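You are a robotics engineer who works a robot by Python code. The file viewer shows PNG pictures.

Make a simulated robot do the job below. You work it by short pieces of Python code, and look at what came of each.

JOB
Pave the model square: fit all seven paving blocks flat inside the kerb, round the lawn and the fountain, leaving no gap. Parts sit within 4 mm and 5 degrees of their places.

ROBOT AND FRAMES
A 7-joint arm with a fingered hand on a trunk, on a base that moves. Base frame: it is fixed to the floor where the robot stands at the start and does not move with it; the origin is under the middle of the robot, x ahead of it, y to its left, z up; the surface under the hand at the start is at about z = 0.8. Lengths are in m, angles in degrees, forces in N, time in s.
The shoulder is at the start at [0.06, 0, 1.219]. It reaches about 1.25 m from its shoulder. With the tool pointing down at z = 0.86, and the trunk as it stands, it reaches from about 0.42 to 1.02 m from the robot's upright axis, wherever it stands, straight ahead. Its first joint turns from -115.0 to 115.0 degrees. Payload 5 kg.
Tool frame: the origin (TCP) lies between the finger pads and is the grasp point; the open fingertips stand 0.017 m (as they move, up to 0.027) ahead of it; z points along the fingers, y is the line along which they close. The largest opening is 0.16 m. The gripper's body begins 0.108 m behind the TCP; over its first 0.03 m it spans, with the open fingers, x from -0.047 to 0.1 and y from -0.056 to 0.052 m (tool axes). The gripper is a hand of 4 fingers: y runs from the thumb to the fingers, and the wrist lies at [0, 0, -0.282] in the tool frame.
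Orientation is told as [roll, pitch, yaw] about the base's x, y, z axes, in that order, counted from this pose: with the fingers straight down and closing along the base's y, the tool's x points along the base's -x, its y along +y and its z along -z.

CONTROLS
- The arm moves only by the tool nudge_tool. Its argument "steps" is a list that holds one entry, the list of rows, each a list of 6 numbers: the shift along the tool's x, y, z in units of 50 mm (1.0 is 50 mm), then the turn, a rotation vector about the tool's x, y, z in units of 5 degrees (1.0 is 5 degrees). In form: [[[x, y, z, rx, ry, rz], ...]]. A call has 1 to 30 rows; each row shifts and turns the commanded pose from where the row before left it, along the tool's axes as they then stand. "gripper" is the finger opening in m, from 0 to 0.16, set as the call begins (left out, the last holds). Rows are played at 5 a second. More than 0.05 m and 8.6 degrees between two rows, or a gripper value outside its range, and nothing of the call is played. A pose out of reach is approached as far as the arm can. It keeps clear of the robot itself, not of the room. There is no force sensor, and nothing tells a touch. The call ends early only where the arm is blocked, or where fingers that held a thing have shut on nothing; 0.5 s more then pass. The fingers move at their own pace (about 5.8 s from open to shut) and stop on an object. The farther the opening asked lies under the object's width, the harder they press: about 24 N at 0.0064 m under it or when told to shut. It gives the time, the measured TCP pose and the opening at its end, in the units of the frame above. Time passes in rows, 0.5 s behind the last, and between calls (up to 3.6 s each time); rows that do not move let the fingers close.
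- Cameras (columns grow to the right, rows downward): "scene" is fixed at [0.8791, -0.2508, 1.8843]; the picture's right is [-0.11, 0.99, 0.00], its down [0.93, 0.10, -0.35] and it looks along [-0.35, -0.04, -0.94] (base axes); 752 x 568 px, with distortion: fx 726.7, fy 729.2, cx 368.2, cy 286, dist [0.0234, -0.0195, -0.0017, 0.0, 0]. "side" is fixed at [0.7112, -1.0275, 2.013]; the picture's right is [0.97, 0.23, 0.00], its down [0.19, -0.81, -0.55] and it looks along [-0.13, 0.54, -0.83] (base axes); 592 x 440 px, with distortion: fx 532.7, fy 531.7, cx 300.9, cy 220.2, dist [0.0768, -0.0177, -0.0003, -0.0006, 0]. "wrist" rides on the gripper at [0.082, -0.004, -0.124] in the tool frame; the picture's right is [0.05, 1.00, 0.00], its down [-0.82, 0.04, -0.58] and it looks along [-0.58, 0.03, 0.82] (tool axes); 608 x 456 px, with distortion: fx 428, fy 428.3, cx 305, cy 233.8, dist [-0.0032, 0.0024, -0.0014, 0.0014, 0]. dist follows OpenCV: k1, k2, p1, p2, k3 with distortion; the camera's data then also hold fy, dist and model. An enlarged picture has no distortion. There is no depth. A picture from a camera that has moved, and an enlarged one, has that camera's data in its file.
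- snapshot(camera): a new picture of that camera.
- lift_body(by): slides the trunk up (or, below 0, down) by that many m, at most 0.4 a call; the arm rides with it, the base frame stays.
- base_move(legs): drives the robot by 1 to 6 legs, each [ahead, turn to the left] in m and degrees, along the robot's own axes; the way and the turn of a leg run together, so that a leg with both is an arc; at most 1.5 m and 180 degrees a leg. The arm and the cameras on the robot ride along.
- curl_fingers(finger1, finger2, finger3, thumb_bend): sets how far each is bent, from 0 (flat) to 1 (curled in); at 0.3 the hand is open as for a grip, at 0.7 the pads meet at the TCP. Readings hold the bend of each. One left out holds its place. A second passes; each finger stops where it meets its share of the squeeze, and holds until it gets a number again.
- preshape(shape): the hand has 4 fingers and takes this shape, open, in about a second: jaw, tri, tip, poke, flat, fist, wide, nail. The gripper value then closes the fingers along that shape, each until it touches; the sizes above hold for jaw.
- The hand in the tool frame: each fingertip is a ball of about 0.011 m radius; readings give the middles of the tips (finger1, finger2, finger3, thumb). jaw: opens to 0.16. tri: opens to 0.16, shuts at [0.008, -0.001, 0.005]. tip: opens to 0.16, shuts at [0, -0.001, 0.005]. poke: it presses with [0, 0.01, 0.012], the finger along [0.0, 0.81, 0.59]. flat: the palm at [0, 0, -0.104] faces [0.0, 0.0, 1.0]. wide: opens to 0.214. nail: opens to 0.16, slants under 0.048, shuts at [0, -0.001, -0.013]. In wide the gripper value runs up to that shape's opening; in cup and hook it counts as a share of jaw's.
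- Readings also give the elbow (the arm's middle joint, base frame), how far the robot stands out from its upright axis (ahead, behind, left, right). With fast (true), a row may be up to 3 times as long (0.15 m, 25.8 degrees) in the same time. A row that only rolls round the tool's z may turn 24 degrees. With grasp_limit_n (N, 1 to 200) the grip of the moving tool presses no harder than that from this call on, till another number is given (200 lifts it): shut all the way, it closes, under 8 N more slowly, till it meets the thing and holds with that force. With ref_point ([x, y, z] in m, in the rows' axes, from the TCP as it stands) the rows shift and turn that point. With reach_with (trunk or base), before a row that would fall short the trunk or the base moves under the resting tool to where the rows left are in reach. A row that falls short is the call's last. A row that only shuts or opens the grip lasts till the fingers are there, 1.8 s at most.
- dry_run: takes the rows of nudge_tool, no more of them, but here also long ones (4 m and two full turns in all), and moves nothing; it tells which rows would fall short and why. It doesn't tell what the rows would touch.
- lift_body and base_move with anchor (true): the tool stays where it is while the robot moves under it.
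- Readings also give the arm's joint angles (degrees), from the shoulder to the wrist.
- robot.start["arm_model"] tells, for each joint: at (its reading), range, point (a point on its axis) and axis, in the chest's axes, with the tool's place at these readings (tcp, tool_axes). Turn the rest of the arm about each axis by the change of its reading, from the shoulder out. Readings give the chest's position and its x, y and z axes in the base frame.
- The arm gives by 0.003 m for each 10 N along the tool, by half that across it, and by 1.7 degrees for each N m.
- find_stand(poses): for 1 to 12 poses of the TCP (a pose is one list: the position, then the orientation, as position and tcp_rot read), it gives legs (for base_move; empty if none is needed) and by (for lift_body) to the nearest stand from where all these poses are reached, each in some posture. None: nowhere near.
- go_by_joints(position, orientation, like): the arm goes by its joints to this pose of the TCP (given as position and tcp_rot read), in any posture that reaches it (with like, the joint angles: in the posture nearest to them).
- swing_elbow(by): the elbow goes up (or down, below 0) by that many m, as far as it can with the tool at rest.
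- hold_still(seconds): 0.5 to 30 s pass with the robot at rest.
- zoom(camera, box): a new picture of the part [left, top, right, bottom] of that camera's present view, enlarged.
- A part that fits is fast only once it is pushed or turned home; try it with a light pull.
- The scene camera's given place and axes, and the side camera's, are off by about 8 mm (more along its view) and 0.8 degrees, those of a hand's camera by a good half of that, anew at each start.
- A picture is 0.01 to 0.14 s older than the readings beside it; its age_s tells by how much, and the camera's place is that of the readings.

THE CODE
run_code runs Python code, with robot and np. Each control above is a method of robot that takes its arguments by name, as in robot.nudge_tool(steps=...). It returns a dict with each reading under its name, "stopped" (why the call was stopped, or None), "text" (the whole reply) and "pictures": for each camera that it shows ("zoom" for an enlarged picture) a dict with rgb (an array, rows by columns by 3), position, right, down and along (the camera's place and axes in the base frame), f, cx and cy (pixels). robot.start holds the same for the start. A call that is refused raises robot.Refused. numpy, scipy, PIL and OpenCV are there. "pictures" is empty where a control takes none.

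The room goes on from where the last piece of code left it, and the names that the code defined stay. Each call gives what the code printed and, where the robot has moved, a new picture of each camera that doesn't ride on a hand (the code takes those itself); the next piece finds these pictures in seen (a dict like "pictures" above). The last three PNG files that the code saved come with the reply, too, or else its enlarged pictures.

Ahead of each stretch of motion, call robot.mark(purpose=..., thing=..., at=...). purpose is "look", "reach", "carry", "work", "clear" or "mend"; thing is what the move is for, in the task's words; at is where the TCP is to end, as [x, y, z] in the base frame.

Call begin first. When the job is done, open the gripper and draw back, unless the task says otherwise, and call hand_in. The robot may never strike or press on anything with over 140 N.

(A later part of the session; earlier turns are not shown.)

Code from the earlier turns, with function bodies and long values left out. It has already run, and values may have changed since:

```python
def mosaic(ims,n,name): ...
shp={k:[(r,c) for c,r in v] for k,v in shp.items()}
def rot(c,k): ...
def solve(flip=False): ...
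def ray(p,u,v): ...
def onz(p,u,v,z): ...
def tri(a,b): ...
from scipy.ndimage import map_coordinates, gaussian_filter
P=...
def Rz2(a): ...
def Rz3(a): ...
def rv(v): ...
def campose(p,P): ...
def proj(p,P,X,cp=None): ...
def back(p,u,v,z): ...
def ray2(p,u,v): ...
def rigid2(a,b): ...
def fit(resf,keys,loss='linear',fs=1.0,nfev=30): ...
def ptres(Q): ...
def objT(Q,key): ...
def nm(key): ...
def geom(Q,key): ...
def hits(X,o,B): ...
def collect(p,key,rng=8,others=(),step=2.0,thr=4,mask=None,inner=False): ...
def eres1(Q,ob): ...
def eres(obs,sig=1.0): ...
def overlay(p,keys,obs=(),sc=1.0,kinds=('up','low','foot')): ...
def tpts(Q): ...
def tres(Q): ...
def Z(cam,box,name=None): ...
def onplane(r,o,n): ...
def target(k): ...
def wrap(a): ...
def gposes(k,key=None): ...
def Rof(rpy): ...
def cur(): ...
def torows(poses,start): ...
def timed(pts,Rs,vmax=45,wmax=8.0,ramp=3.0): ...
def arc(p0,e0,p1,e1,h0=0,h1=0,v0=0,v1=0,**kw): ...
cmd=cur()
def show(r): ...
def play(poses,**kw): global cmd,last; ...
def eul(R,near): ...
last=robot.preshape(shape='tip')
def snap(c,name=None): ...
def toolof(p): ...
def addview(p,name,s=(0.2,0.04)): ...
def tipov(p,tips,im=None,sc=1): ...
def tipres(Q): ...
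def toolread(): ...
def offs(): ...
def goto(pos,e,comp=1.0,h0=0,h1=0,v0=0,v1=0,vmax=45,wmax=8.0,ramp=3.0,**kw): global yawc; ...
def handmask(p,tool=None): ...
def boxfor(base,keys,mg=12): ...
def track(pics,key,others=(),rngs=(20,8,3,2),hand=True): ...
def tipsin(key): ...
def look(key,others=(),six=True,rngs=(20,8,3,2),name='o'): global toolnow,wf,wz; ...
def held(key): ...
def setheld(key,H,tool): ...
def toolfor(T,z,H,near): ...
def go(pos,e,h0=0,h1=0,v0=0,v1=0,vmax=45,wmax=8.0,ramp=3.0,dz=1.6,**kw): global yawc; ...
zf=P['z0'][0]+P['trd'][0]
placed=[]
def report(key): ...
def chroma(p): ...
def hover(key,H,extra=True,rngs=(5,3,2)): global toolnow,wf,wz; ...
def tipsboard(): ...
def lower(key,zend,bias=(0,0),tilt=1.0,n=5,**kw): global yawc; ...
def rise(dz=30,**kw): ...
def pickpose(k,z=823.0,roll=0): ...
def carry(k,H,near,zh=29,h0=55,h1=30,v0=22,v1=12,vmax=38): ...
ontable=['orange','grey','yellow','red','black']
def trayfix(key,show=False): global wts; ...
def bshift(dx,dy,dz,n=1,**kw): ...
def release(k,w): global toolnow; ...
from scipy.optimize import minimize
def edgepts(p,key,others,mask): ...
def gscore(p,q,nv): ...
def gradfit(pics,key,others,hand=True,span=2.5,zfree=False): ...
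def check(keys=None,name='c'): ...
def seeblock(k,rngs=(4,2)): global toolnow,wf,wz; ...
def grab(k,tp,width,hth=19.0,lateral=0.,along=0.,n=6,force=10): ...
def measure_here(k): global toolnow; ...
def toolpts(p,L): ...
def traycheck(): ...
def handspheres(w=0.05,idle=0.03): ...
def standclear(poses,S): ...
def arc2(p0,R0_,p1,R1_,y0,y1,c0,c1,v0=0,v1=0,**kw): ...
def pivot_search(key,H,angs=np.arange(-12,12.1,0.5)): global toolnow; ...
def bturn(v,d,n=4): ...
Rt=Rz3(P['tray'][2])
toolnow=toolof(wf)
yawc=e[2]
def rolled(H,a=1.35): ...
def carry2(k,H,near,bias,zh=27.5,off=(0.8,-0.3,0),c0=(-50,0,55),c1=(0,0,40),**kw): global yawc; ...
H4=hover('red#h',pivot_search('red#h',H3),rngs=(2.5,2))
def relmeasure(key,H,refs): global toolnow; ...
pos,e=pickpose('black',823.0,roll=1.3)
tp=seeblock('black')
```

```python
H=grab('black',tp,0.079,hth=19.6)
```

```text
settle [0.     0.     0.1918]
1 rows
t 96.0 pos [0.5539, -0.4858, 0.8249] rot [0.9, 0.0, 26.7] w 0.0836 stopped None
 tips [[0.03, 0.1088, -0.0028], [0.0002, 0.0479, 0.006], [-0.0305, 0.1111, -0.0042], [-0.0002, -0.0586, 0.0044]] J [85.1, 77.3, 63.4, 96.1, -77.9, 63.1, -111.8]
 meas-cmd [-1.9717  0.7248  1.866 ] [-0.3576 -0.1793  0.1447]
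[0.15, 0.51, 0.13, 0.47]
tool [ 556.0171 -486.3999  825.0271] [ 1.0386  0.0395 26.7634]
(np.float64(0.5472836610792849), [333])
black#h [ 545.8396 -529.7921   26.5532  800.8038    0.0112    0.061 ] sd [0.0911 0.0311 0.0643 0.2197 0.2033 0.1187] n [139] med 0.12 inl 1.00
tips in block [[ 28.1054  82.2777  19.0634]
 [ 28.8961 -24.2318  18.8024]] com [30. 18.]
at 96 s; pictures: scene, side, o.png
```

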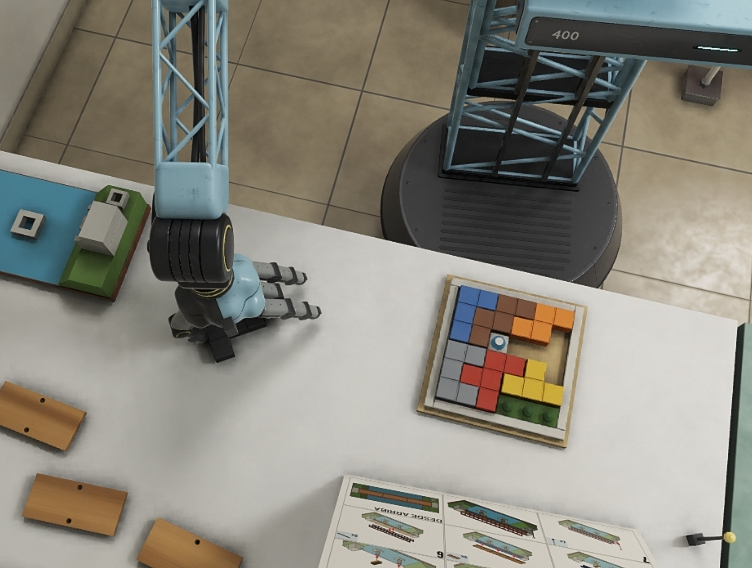

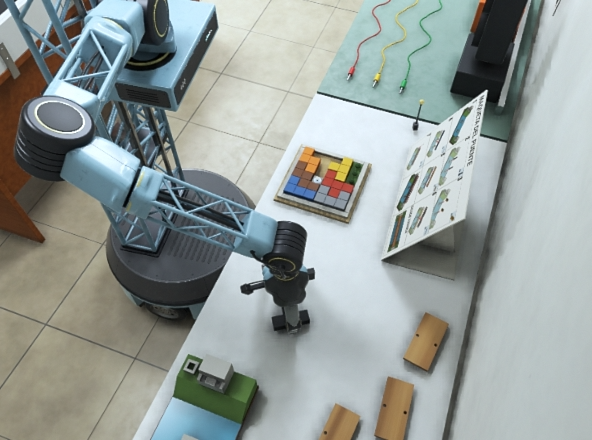

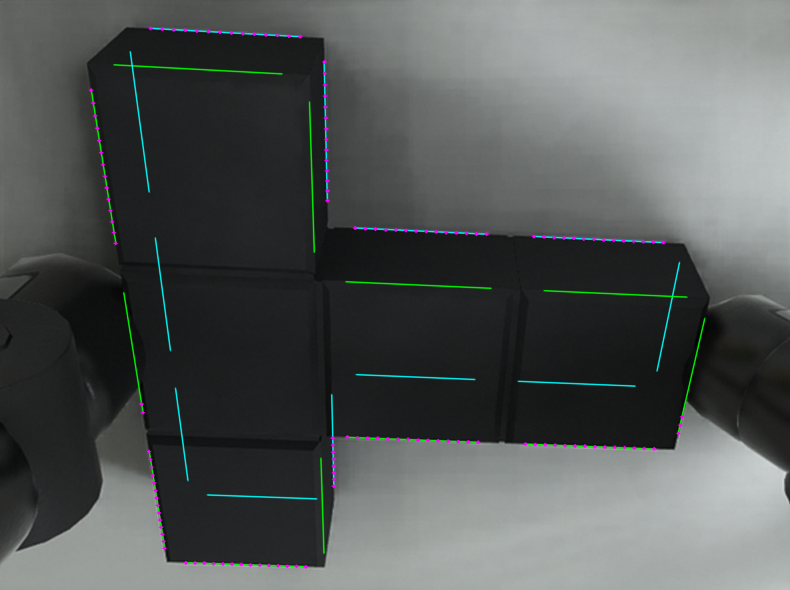

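```python
ontable.remove('black')
pos,e=toolfor(target('black'),zf+27.5,H,-187);pos=pos+Rt@[-0.45,0.0,0]+[0.5,0,0];print(pos,e)
poses=arc2(cmd[0],cmd[1],pos+[0,0,5],Rof(e),yawc,e[2],np.array([0,0,60]),np.array([0,0,40]),v0=25,v1=10,vmax=42,wmax=8.4,ramp=2.8)
cl=standclear(poses,handspheres(0.09,0.27));print(len(poses),cl)
d=robot.dry_run(steps=[torows(poses,cmd)])['text'];assert d.startswith('every') and cl.min()>=20,d
robot.mark(purpose='carry',thing='black paving block',at=[pos[0]/1000,pos[1]/1000,(pos[2]-12)/1000])
play(poses);yawc=e[2]
assert last['stopped'] is None
play([(pos+[0,0,z],Rof(e)) for z in (3,1,0)]);print(last['bend'])
H2=hover('black#h',pivot_search('black#h',H),rngs=(4,2.5,2))
relmeasure('black#h',H2,['orange@t','yellow@t','red@t','brown@t'])
```

```text
[551.4833 -31.8531 861.7755] [   1.0011   -0.0099 -187.266 ]
30 [226. 229. 215. 199. 184. 171. 159. 149. 141. 135. 130. 126. 124. 124. 125. 128. 131. 129. 130. 132. 135. 140. 146. 154. 163. 173. 184. 194. 197. 194.]
30 rows
t 102.4 pos [0.552, -0.0306, 0.8665] rot [1.3, -0.1, 172.8] w 0.096 stopped None
 tips [[0.03, 0.0944, 0.0038], [0.0002, 0.0479, 0.006], [-0.0296, 0.0941, 0.0044], [-0.0002, -0.0586, 0.0044]] J [37.9, 47.0, 41.0, 128.3, -69.2, 32.5, 155.7]
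 meas-cmd [ 0.5167  1.2531 -0.2755] [-0.2852  0.127   0.0663]
3 rows
t 103.1 pos [0.5508, -0.0332, 0.863] rot [1.3, 0.0, 172.9] w 0.096 stopped None
 tips [[0.03, 0.0944, 0.0038], [0.0002, 0.0479, 0.006], [-0.0296, 0.0941, 0.0044], [-0.0002, -0.0586, 0.0044]] J [37.5, 47.3, 40.3, 128.3, -70.0, 31.9, 156.1]
 meas-cmd [-0.6833 -1.3469  1.2245] [-0.2978  0.0275  0.1661]
[0.27, 0.51, 0.27, 0.43]
pivot [-0.512   0.7293 -0.0227  0.0068 -0.0207 -0.5388] score 0.46
tool read [549.1581 -33.2166 861.5837] [   1.6466   -0.0191 -186.8898] cmd [551.4833 -31.8531 861.7755] [   1.0011   -0.0099 -187.266 ]
black#h [581.8098  -2.7397 172.9223 838.2677   0.143   -0.3469] sd [0.1299 0.0699 0.1024 0.4046 0.2608 0.353 ] n [129] med 0.10 inl 1.00
in-hand change [ 0.3302  0.0342 -0.6482] [0.1018 0.8486 0.0217] tips [ 28.1838  82.2586  19.121   28.9429 -24.2363  17.3213]
view corr [-0.0111 -0.0157 -0.524  -0.1347 -0.0584  0.0453] 306 med 0.27 inl 0.87
tool seen [549.1857 -33.045  862.1874] [   1.6324   -0.1529 -186.9638]
  > black#h centre off (board axes) [-2.0565 -1.4315 28.5994] rot [ 0.199  -0.1921  0.3242]
  tips on board (x,y,underside above floor) [[15.3, -54.8, 40.4], [-14.9, -8.7, 37.0], [-44.3, -55.1, 40.0], [-16.3, 97.8, 33.5]]
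black#x [581.6683  -2.4007 173.0208 838.8309   0.1639  -0.2129] sd [0.2717 1.8836 0.3497 2.126  0.2989 0.2993] n [7, 27] med 0.10 inl 1.00
  > black#x centre off (board axes) [-2.1809 -1.3463 28.6214] rot [ 0.1894 -0.1906  0.497 ]
relative to neighbours: black#h [-1.8669 -1.6155 29.0765] yaw 0.32896248535806194 score 0.60 661 corr [ 0.1606 -0.003   1.088   0.0695]
at 103 s; pictures: scene, side, o.png
```

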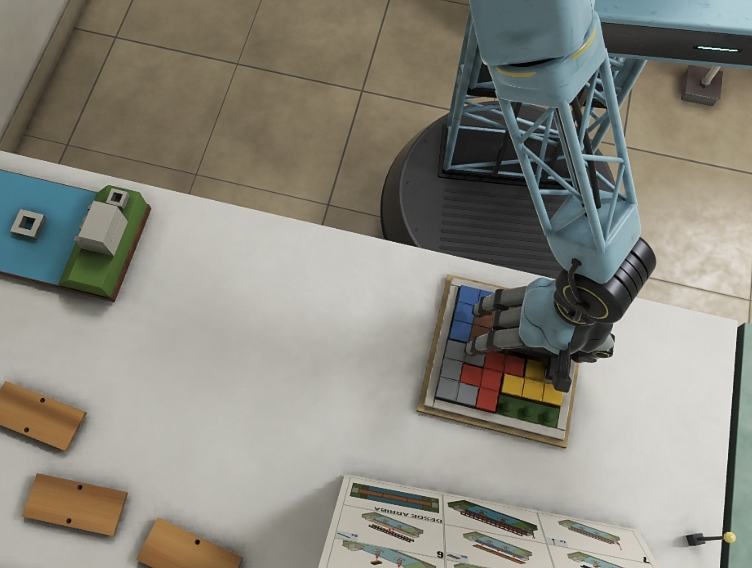

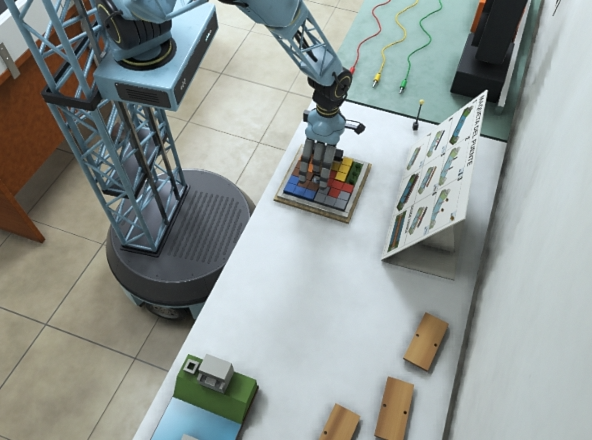

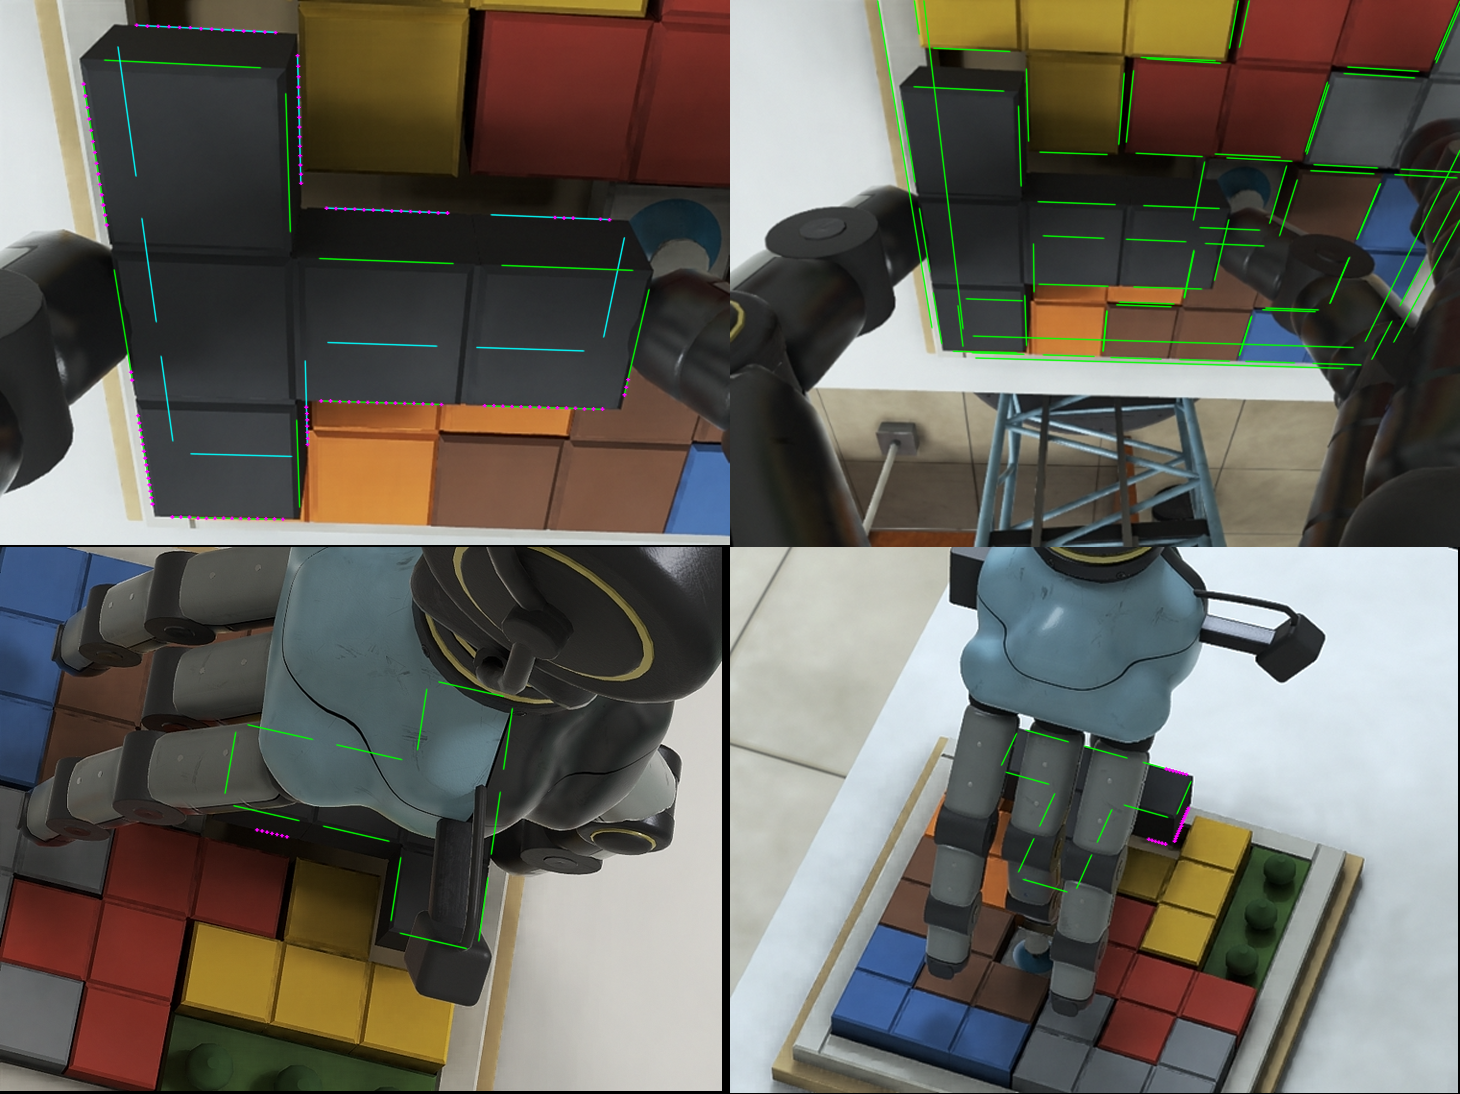

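```python
bturn([0,0,-0.25],[1.1,0.9,-5.4],n=4)
H3=hover('black#h',H2,rngs=(2.5,2))
relmeasure('black#h',H3,['orange@t','yellow@t','red@t','brown@t'])
```

```text
4 rows
t 104.2 pos [0.5519, -0.0314, 0.8562] rot [1.5, 0.0, 172.5] w 0.096 stopped None
 tips [[0.03, 0.0944, 0.0038], [0.0002, 0.0479, 0.006], [-0.0296, 0.0941, 0.0044], [-0.0002, -0.0586, 0.0044]] J [36.6, 48.0, 39.4, 127.9, -70.6, 31.6, 157.4]
 meas-cmd [-0.7683 -0.2991 -0.1755] [-0.4959  0.0554  0.0161]
tool read [551.0816 -29.8713 854.0516] [   1.6722   -0.0639 -187.4349] cmd [552.6683 -31.1009 856.3755] [   1.0011   -0.0099 -187.516 ]
black#h [584.0968   0.2477 172.3188 830.9647   0.2713  -0.5459] sd [0.1365 0.0826 0.1093 0.429  0.2647 0.3701] n [128] med 0.12 inl 1.00
in-hand change [ 0.0983  0.033  -0.2662] [0.1822 0.2217 0.0645] tips [ 28.1258  82.2025  19.2263  29.0013 -24.2852  17.0904]
view corr [ 0.704   0.5801 -1.4774 -0.0832  0.012   0.0631] 279 med 0.19 inl 0.91
tool seen [551.224  -30.5881 855.7253] [   1.7229   -0.1434 -187.4814]
  > black#h centre off (board axes) [-0.1229  1.2519 22.204 ] rot [ 0.2899 -0.426  -0.2514]
  tips on board (x,y,underside above floor) [[16.1, -52.4, 34.1], [-13.7, -6.0, 30.6], [-43.5, -52.1, 33.7], [-14.1, 100.5, 26.9]]
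black#x [583.9862  -0.1704 172.4675 832.2911   0.2213  -0.4591] sd [0.3591 1.9184 0.3868 2.179  0.2991 0.2994] n [6, 18] med 0.14 inl 1.00
  > black#x centre off (board axes) [-0.3472  1.4565 21.93  ] rot [ 0.2794 -0.4262 -0.0564]
relative to neighbours: black#h [ 0.0309  1.0148 22.5506] yaw -0.27184843142720183 score 0.61 698 corr [ 0.3689 -0.949   2.0078  0.0668]
at 104 s; pictures: scene, side, o.png
```

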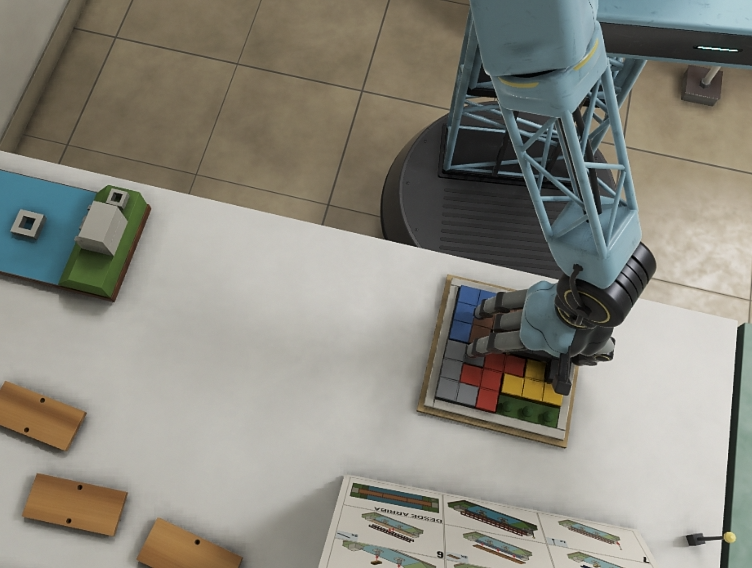

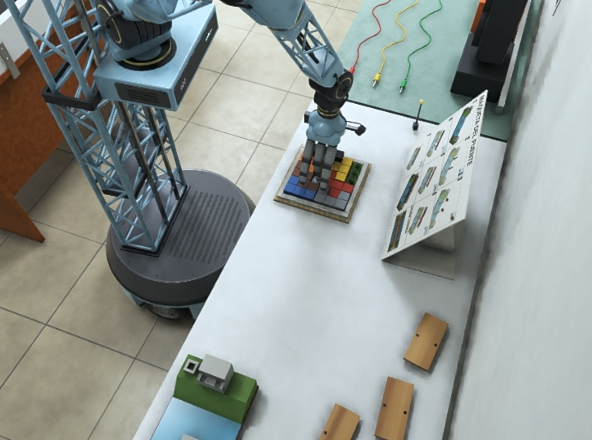

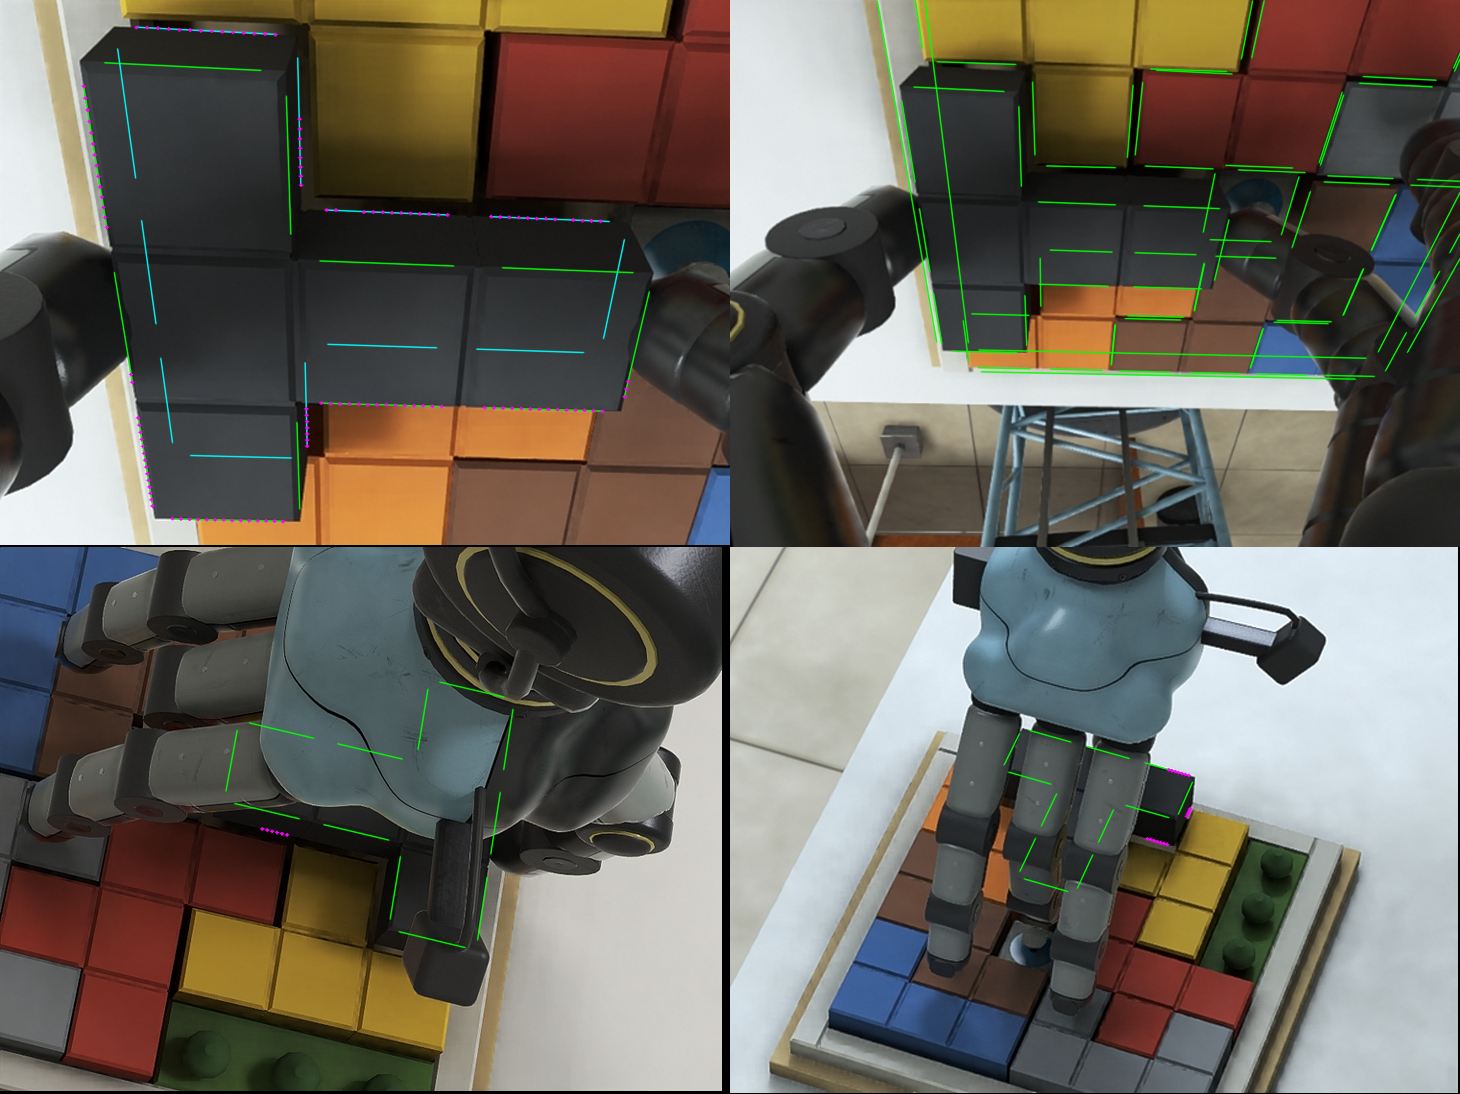

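```python
L=[(cmd[0]+Rt@[dx,dy,dz],cmd[1]) for dx,dy,dz in [(-0.25,-0.2,-0.6),(-0.3,-0.4,-2.0),(-0.3,-0.7,-3.9),(-0.3,-1.1,-5.5),(-0.3,-1.5,-6.4),(-0.3,-1.7,-6.7)]]
play(L)
H4=hover('black#h',pivot_search('black#h',H3),rngs=(2.5,2))
relmeasure('black#h',H4,['orange@t','yellow@t','red@t','brown@t'])
```

```text
6 rows
t 105.4 pos [0.5516, -0.0328, 0.8507] rot [1.7, 0.0, 172.6] w 0.0959 stopped None
 tips [[0.03, 0.0944, 0.0038], [0.0002, 0.0479, 0.006], [-0.0296, 0.0941, 0.0044], [-0.0002, -0.0586, 0.0044]] J [36.0, 48.4, 38.5, 127.8, -71.6, 31.1, 158.0]
 meas-cmd [-0.5497 -0.0526  1.0245] [-0.6943  0.0809  0.1161]
pivot [ 0.6531 -0.2401  0.0997  0.3505  0.1168 -0.2899] score 0.47
tool read [552.004  -32.9685 848.727 ] [   1.8064   -0.0344 -187.3665] cmd [552.1497 -32.7474 849.6755] [   1.0011   -0.0099 -187.516 ]
black#h [585.2733  -2.8112 172.4064 826.1141   0.0852  -1.307 ] sd [0.2405 0.1367 0.1605 0.5966 0.3616 0.4797] n [75] med 0.05 inl 1.00
in-hand change [-0.3219 -0.3147 -0.0433] [ 0.2832  0.0969 -0.1049] tips [ 28.187   82.2698  19.1316  29.0547 -24.2164  16.9149]
view corr [-0.451   0.3859  0.1779 -0.3813  0.1394 -0.0676] 210 med 0.14 inl 0.84
tool seen [550.736  -32.7609 849.3361] [   1.8998   -0.4149 -187.2411]
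  > black#h centre off (board axes) [-0.2144 -0.9615 15.8999] rot [ 0.1623 -0.9041  0.0086]
  tips on board (x,y,underside above floor) [[16.3, -54.5, 27.9], [-13.7, -8.2, 24.4], [-43.3, -54.5, 27.7], [-14.5, 98.3, 20.3]]
black#x [583.7894  -2.5066 172.553  826.5109   0.0433  -0.9179] sd [2.9885 1.9885 1.8532 2.2791 0.3    0.2997] n [0, 7] med 0.00 inl 1.00
  > black#x centre off (board axes) [-0.2085 -0.9303 15.936 ] rot [ 0.1621 -0.9045  0.0292]
relative to neighbours: black#h [ 0.0329 -1.339  16.7302] yaw -0.12976584940895464 score 0.59 718 corr [-1.2279 -0.3776  1.4198  0.0123]
at 105 s; pictures: scene, side, o.png
```

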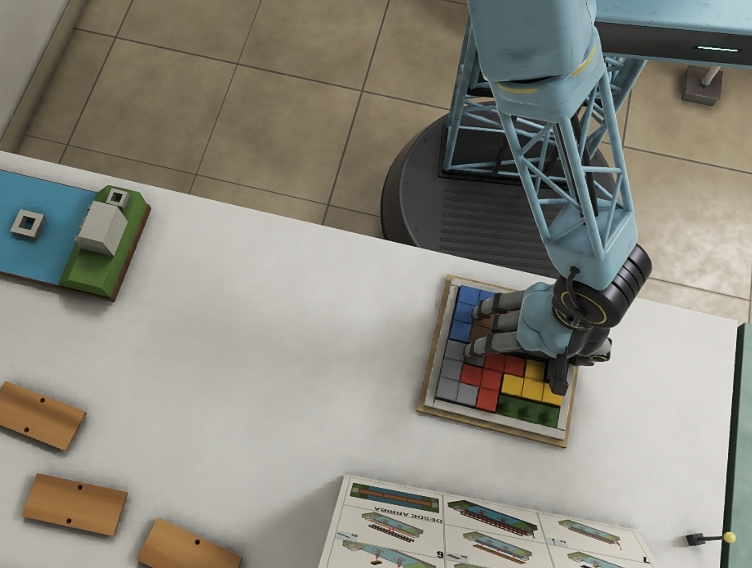

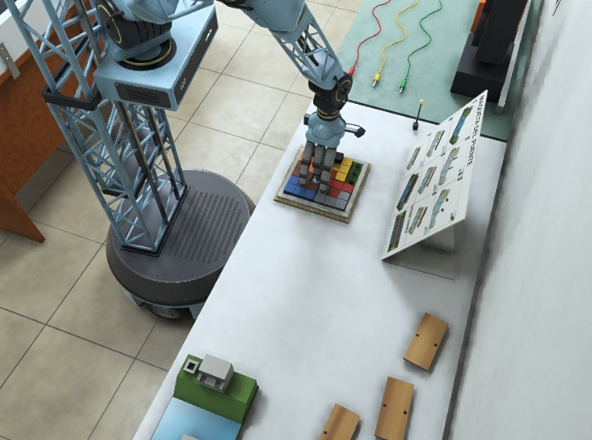

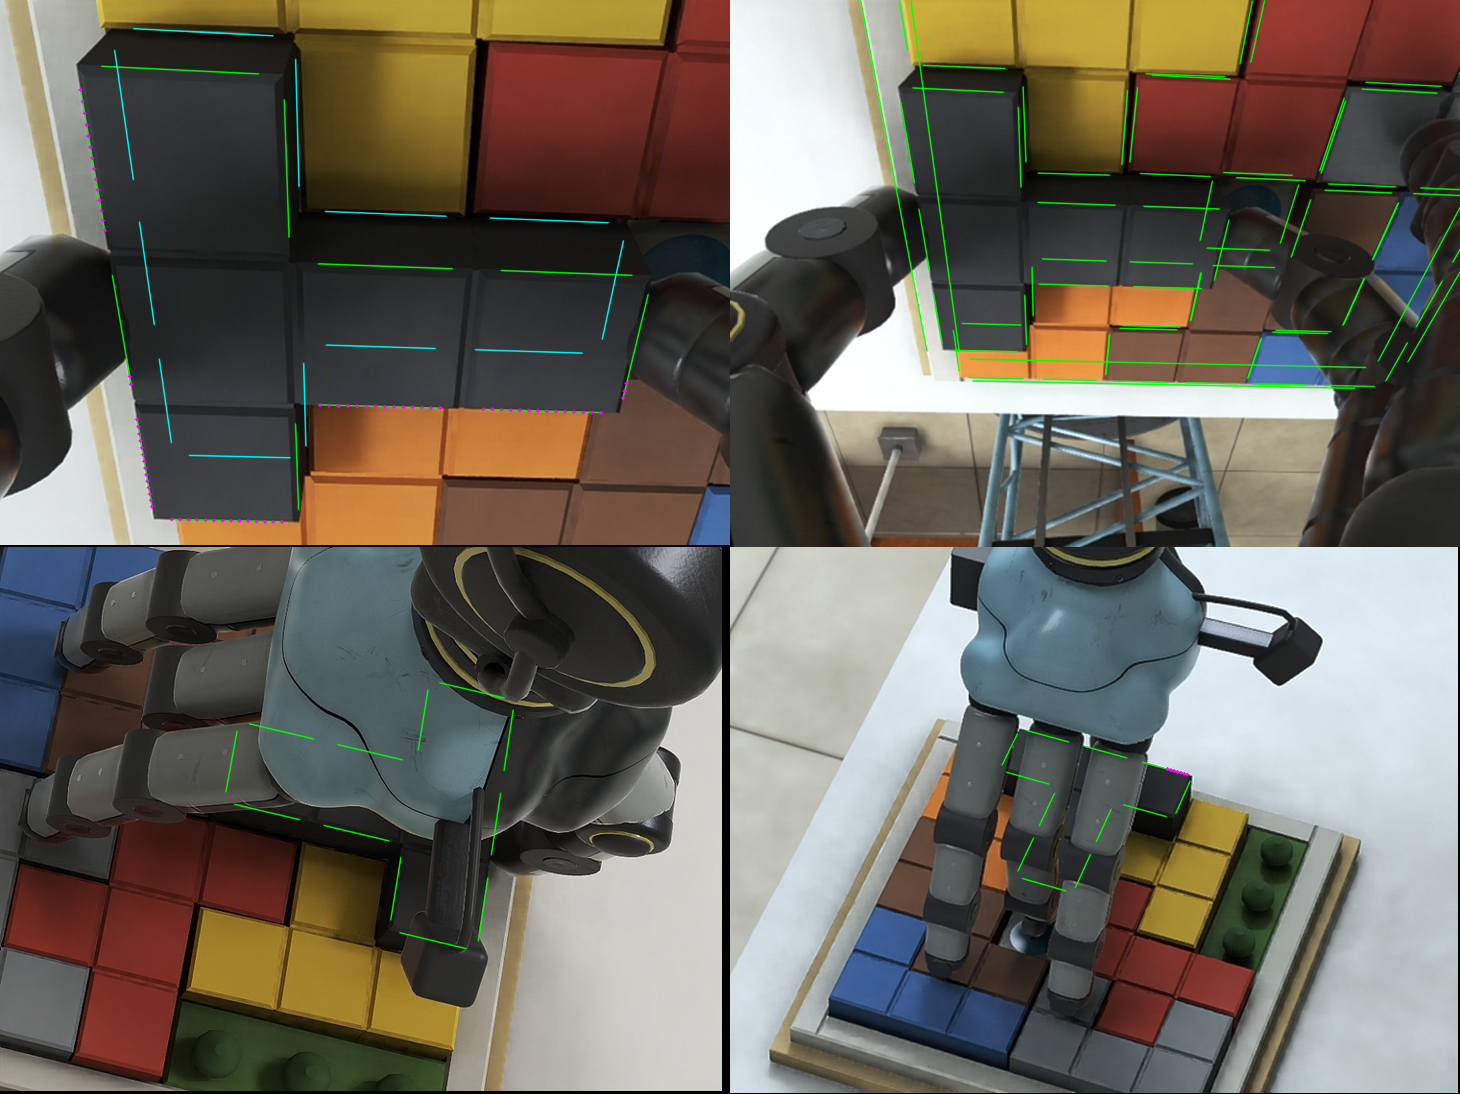

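```python
release('black',0.108)
```

```text
1 rows
t 107.7 pos [0.5516, -0.0335, 0.8483] rot [1.5, 0.0, 172.4] w 0.1098 stopped None
 tips [[0.03, 0.1253, -0.0155], [-0.0002, 0.0648, 0.0062], [-0.0302, 0.1251, -0.0151], [-0.0004, -0.0688, 0.0046]] J [36.1, 48.5, 38.4, 127.8, -71.6, 30.9, 157.9]
 meas-cmd [-0.5497 -0.7526 -1.3755] [-0.4958  0.0558 -0.0839]
[0.01, 0.43, 0.01, 0.42]
at 108 s; pictures: scene, side, o.png
```

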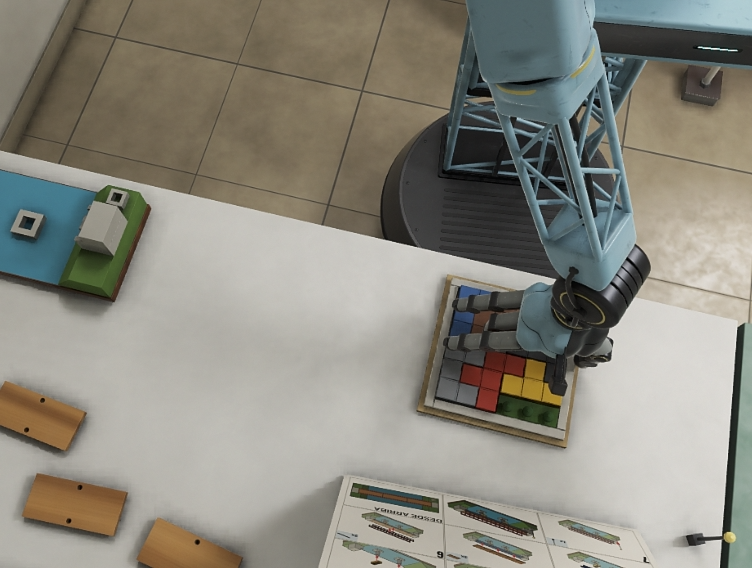

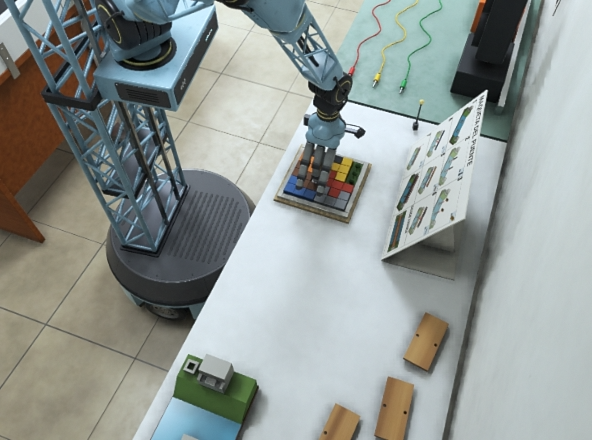

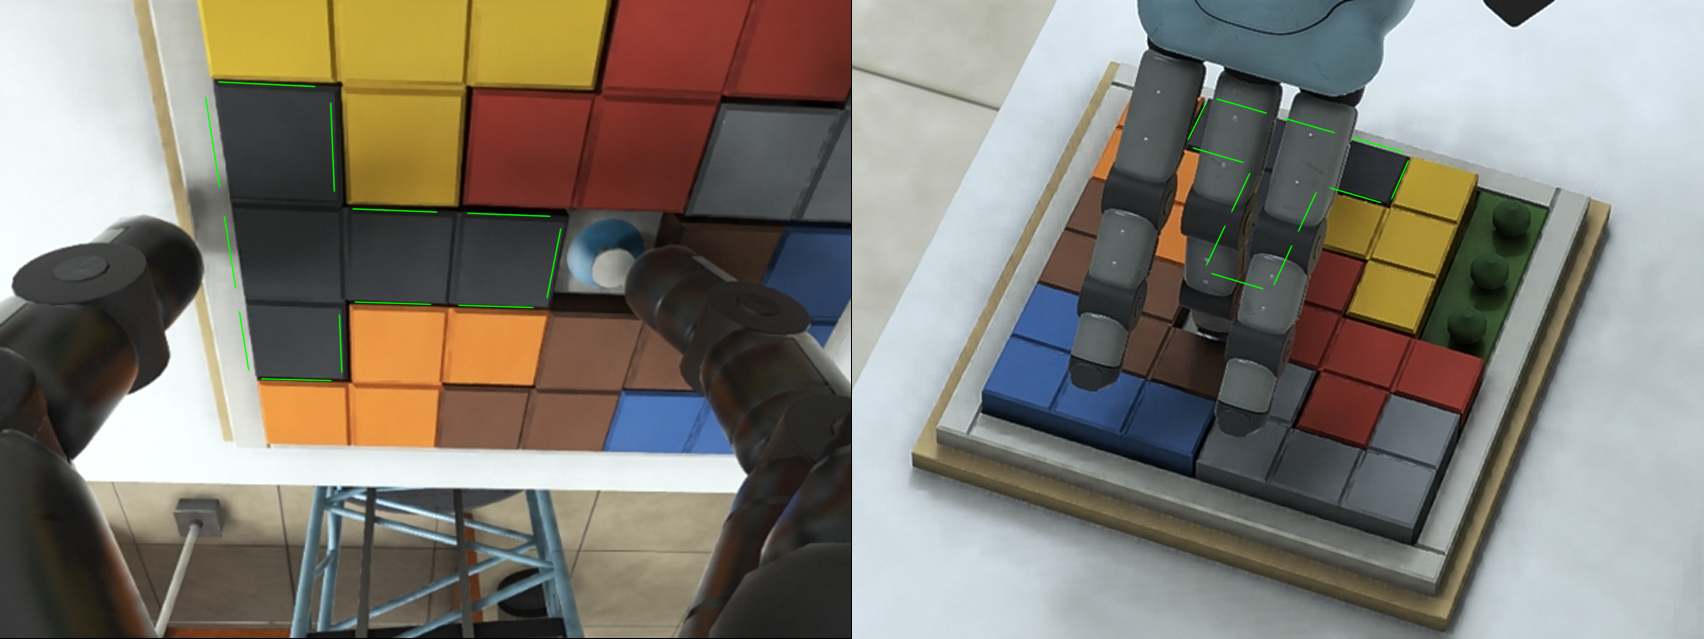

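```python
placed.append('black@t')
goal=np.array([490,60,1040.])
robot.mark(purpose='clear',thing='paved model square',at=list(goal/1000))
go(goal,[0,0,yawc],v0=25,h0=60,h1=0,dz=0,gripper=0.16)
toolnow=toolread();check();traycheck()
pics=[Z('scene',[410,270,600,450]),Z('side',[270,135,380,225])]
for k in placed:
    print(k,end='');gradfit(pics,k,placed+['tray'],span=0.5,zfree=True)
a=snap('scene');b=snap('side')
df=[np.clip(np.abs(gaussian_filter(x['rgb'].astype(float)-robot.start['pictures'][c]['rgb'],(1,1,0)))*3,0,255).astype(np.uint8) for x,c in((a,'scene'),(b,'side'))]
mosaic(df,2,'diff');mosaic([overlay(pics[0],[],(),1.2),overlay(pics[1],[],(),1.53)],2,'c')
```

```text
9 rows
t 110.1 pos [0.4902, 0.0607, 1.0381] rot [0.4, 0.4, 172.4] w 0.16 stopped None
 tips [[0.03, 0.1253, -0.0155], [0.0003, 0.0909, 0.007], [-0.0306, 0.1229, -0.0132], [0.0004, -0.0927, 0.0046]] J [48.9, 28.2, 66.4, 135.6, -42.7, 40.5, 147.3]
 meas-cmd [ 0.2  0.7 -1.9] [-0.4484 -0.3449 -0.3354]
score 0.69 [324, 324]  > brown@t centre off (board axes) [-0.8688 -0.1656  0.    ] rot [ 0.      0.     -0.1399]
score 0.70 [261, 261]  > blue@t centre off (board axes) [-0.8823  0.8241  0.    ] rot [ 0.      0.     -0.2612]
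score 0.73 [261, 261]  > orange@t centre off (board axes) [-0.3576 -1.1133  0.    ] rot [ 0.      0.     -0.0884]
score 0.74 [261, 261]  > yellow@t centre off (board axes) [ 0.1558 -0.5688  0.    ] rot [0.     0.     1.0789]
score 0.72 [324, 324]  > grey@t centre off (board axes) [ 0.083  -0.9476  0.    ] rot [ 0.      0.     -0.2583]
score 0.71 [324, 324]  > red@t centre off (board axes) [ 0.9754 -1.3335  0.    ] rot [0.     0.     0.0142]
score 0.68 [324, 324]  > black@t centre off (board axes) [-0.0401 -1.1515  0.    ] rot [ 0.      0.     -0.3393]
tray moved [-0.0959  0.1058 -0.0274] 365
brown@t   6dof change [-0.1236 -0.3074  0.0041 -0.0552 -0.7599  0.3038]
blue@t   6dof change [-0.3465 -0.3437  0.1047 -0.1086 -0.6513  0.7973]
orange@t   6dof change [ 0.0764  0.3449 -0.0412 -0.1994  0.6001 -0.1052]
yellow@t   6dof change [-0.2514 -0.4729 -0.0131  0.0277 -1.2251  0.5893]
grey@t   6dof change [-0.2563  0.4525  0.0231 -0.0496  1.0661  0.5997]
red@t   6dof change [ 0.4324 -0.2302  0.125  -0.1636 -0.4882 -0.8763]
black@t   6dof change [ 0.4281  0.0686  0.1966  0.033   0.116  -1.1881]
at 110 s; pictures: scene, side, diff.png, c.png
```

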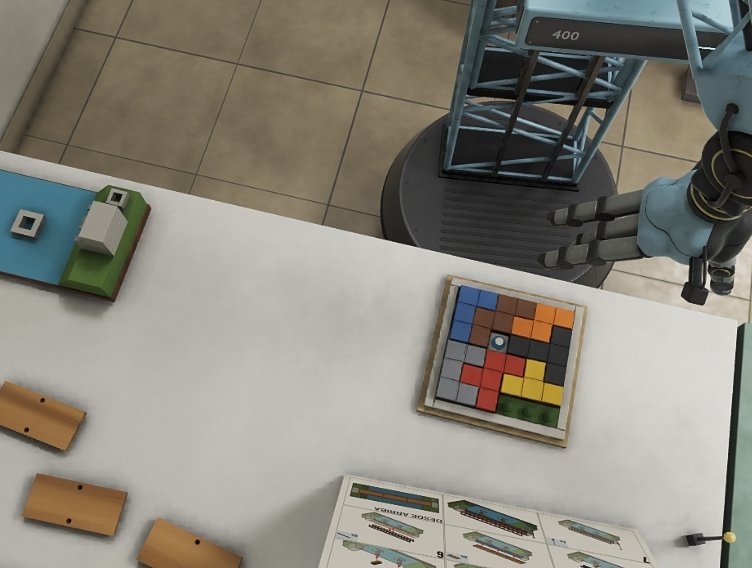

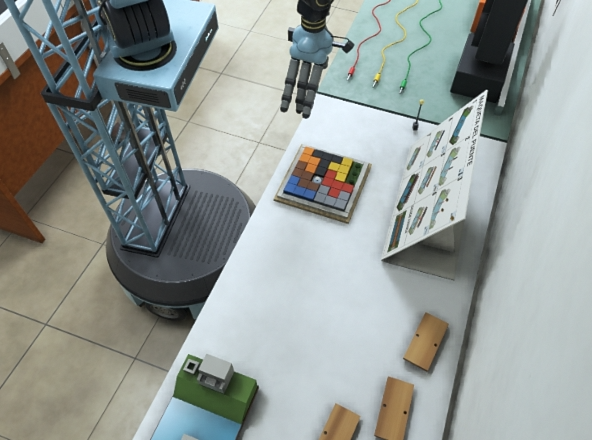

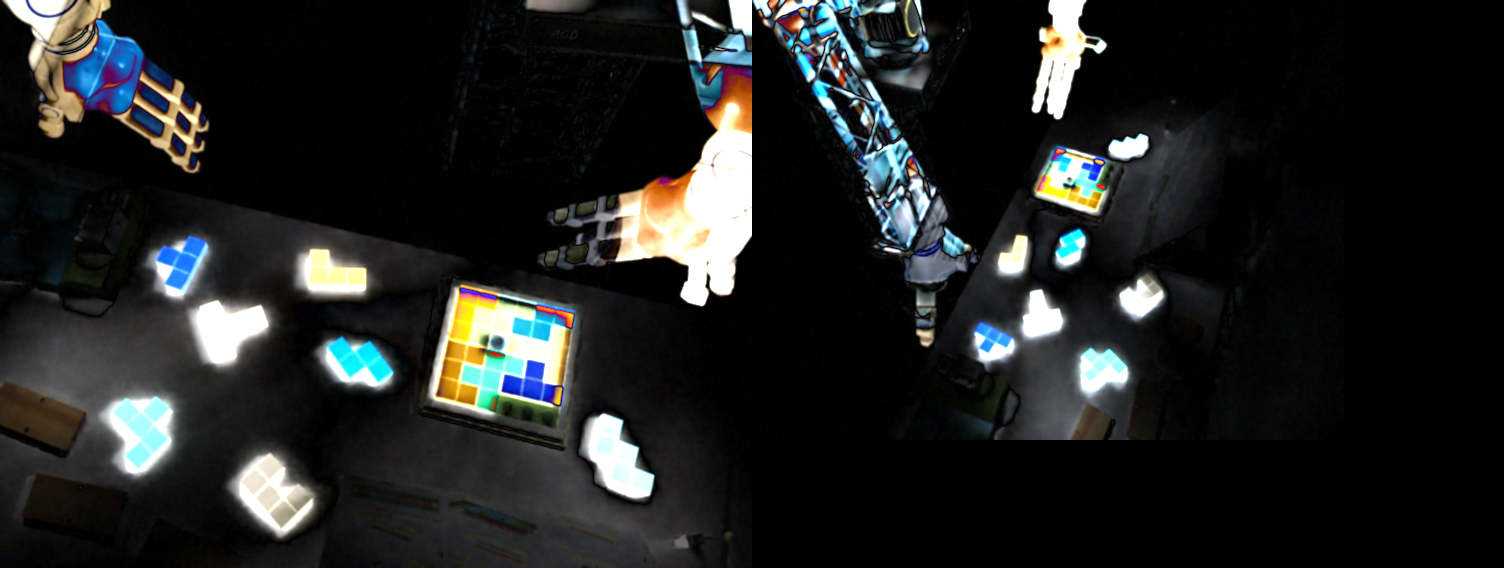

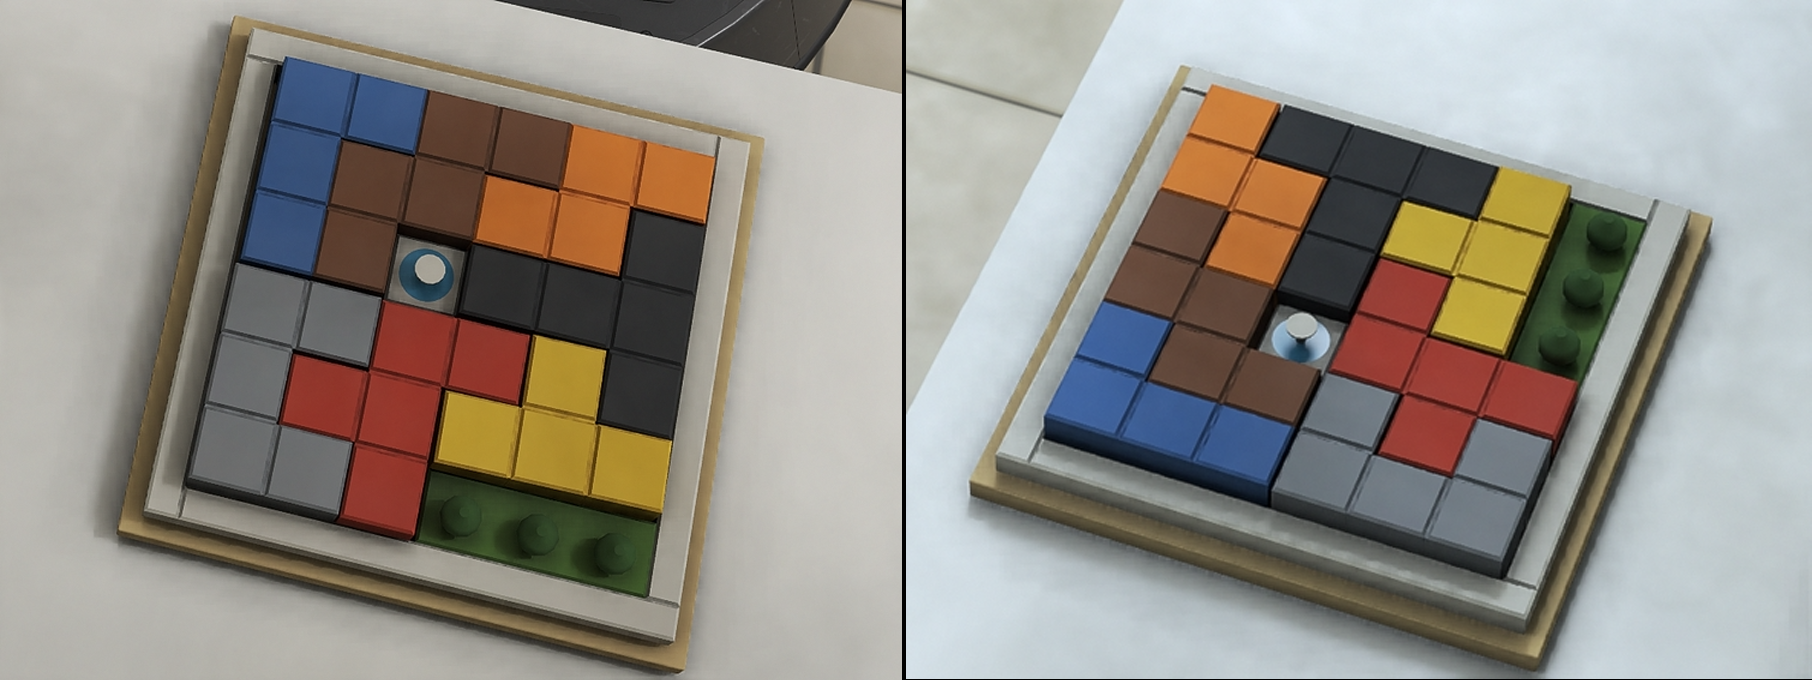

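Request:
hand_in()

```text
Handed in.
```

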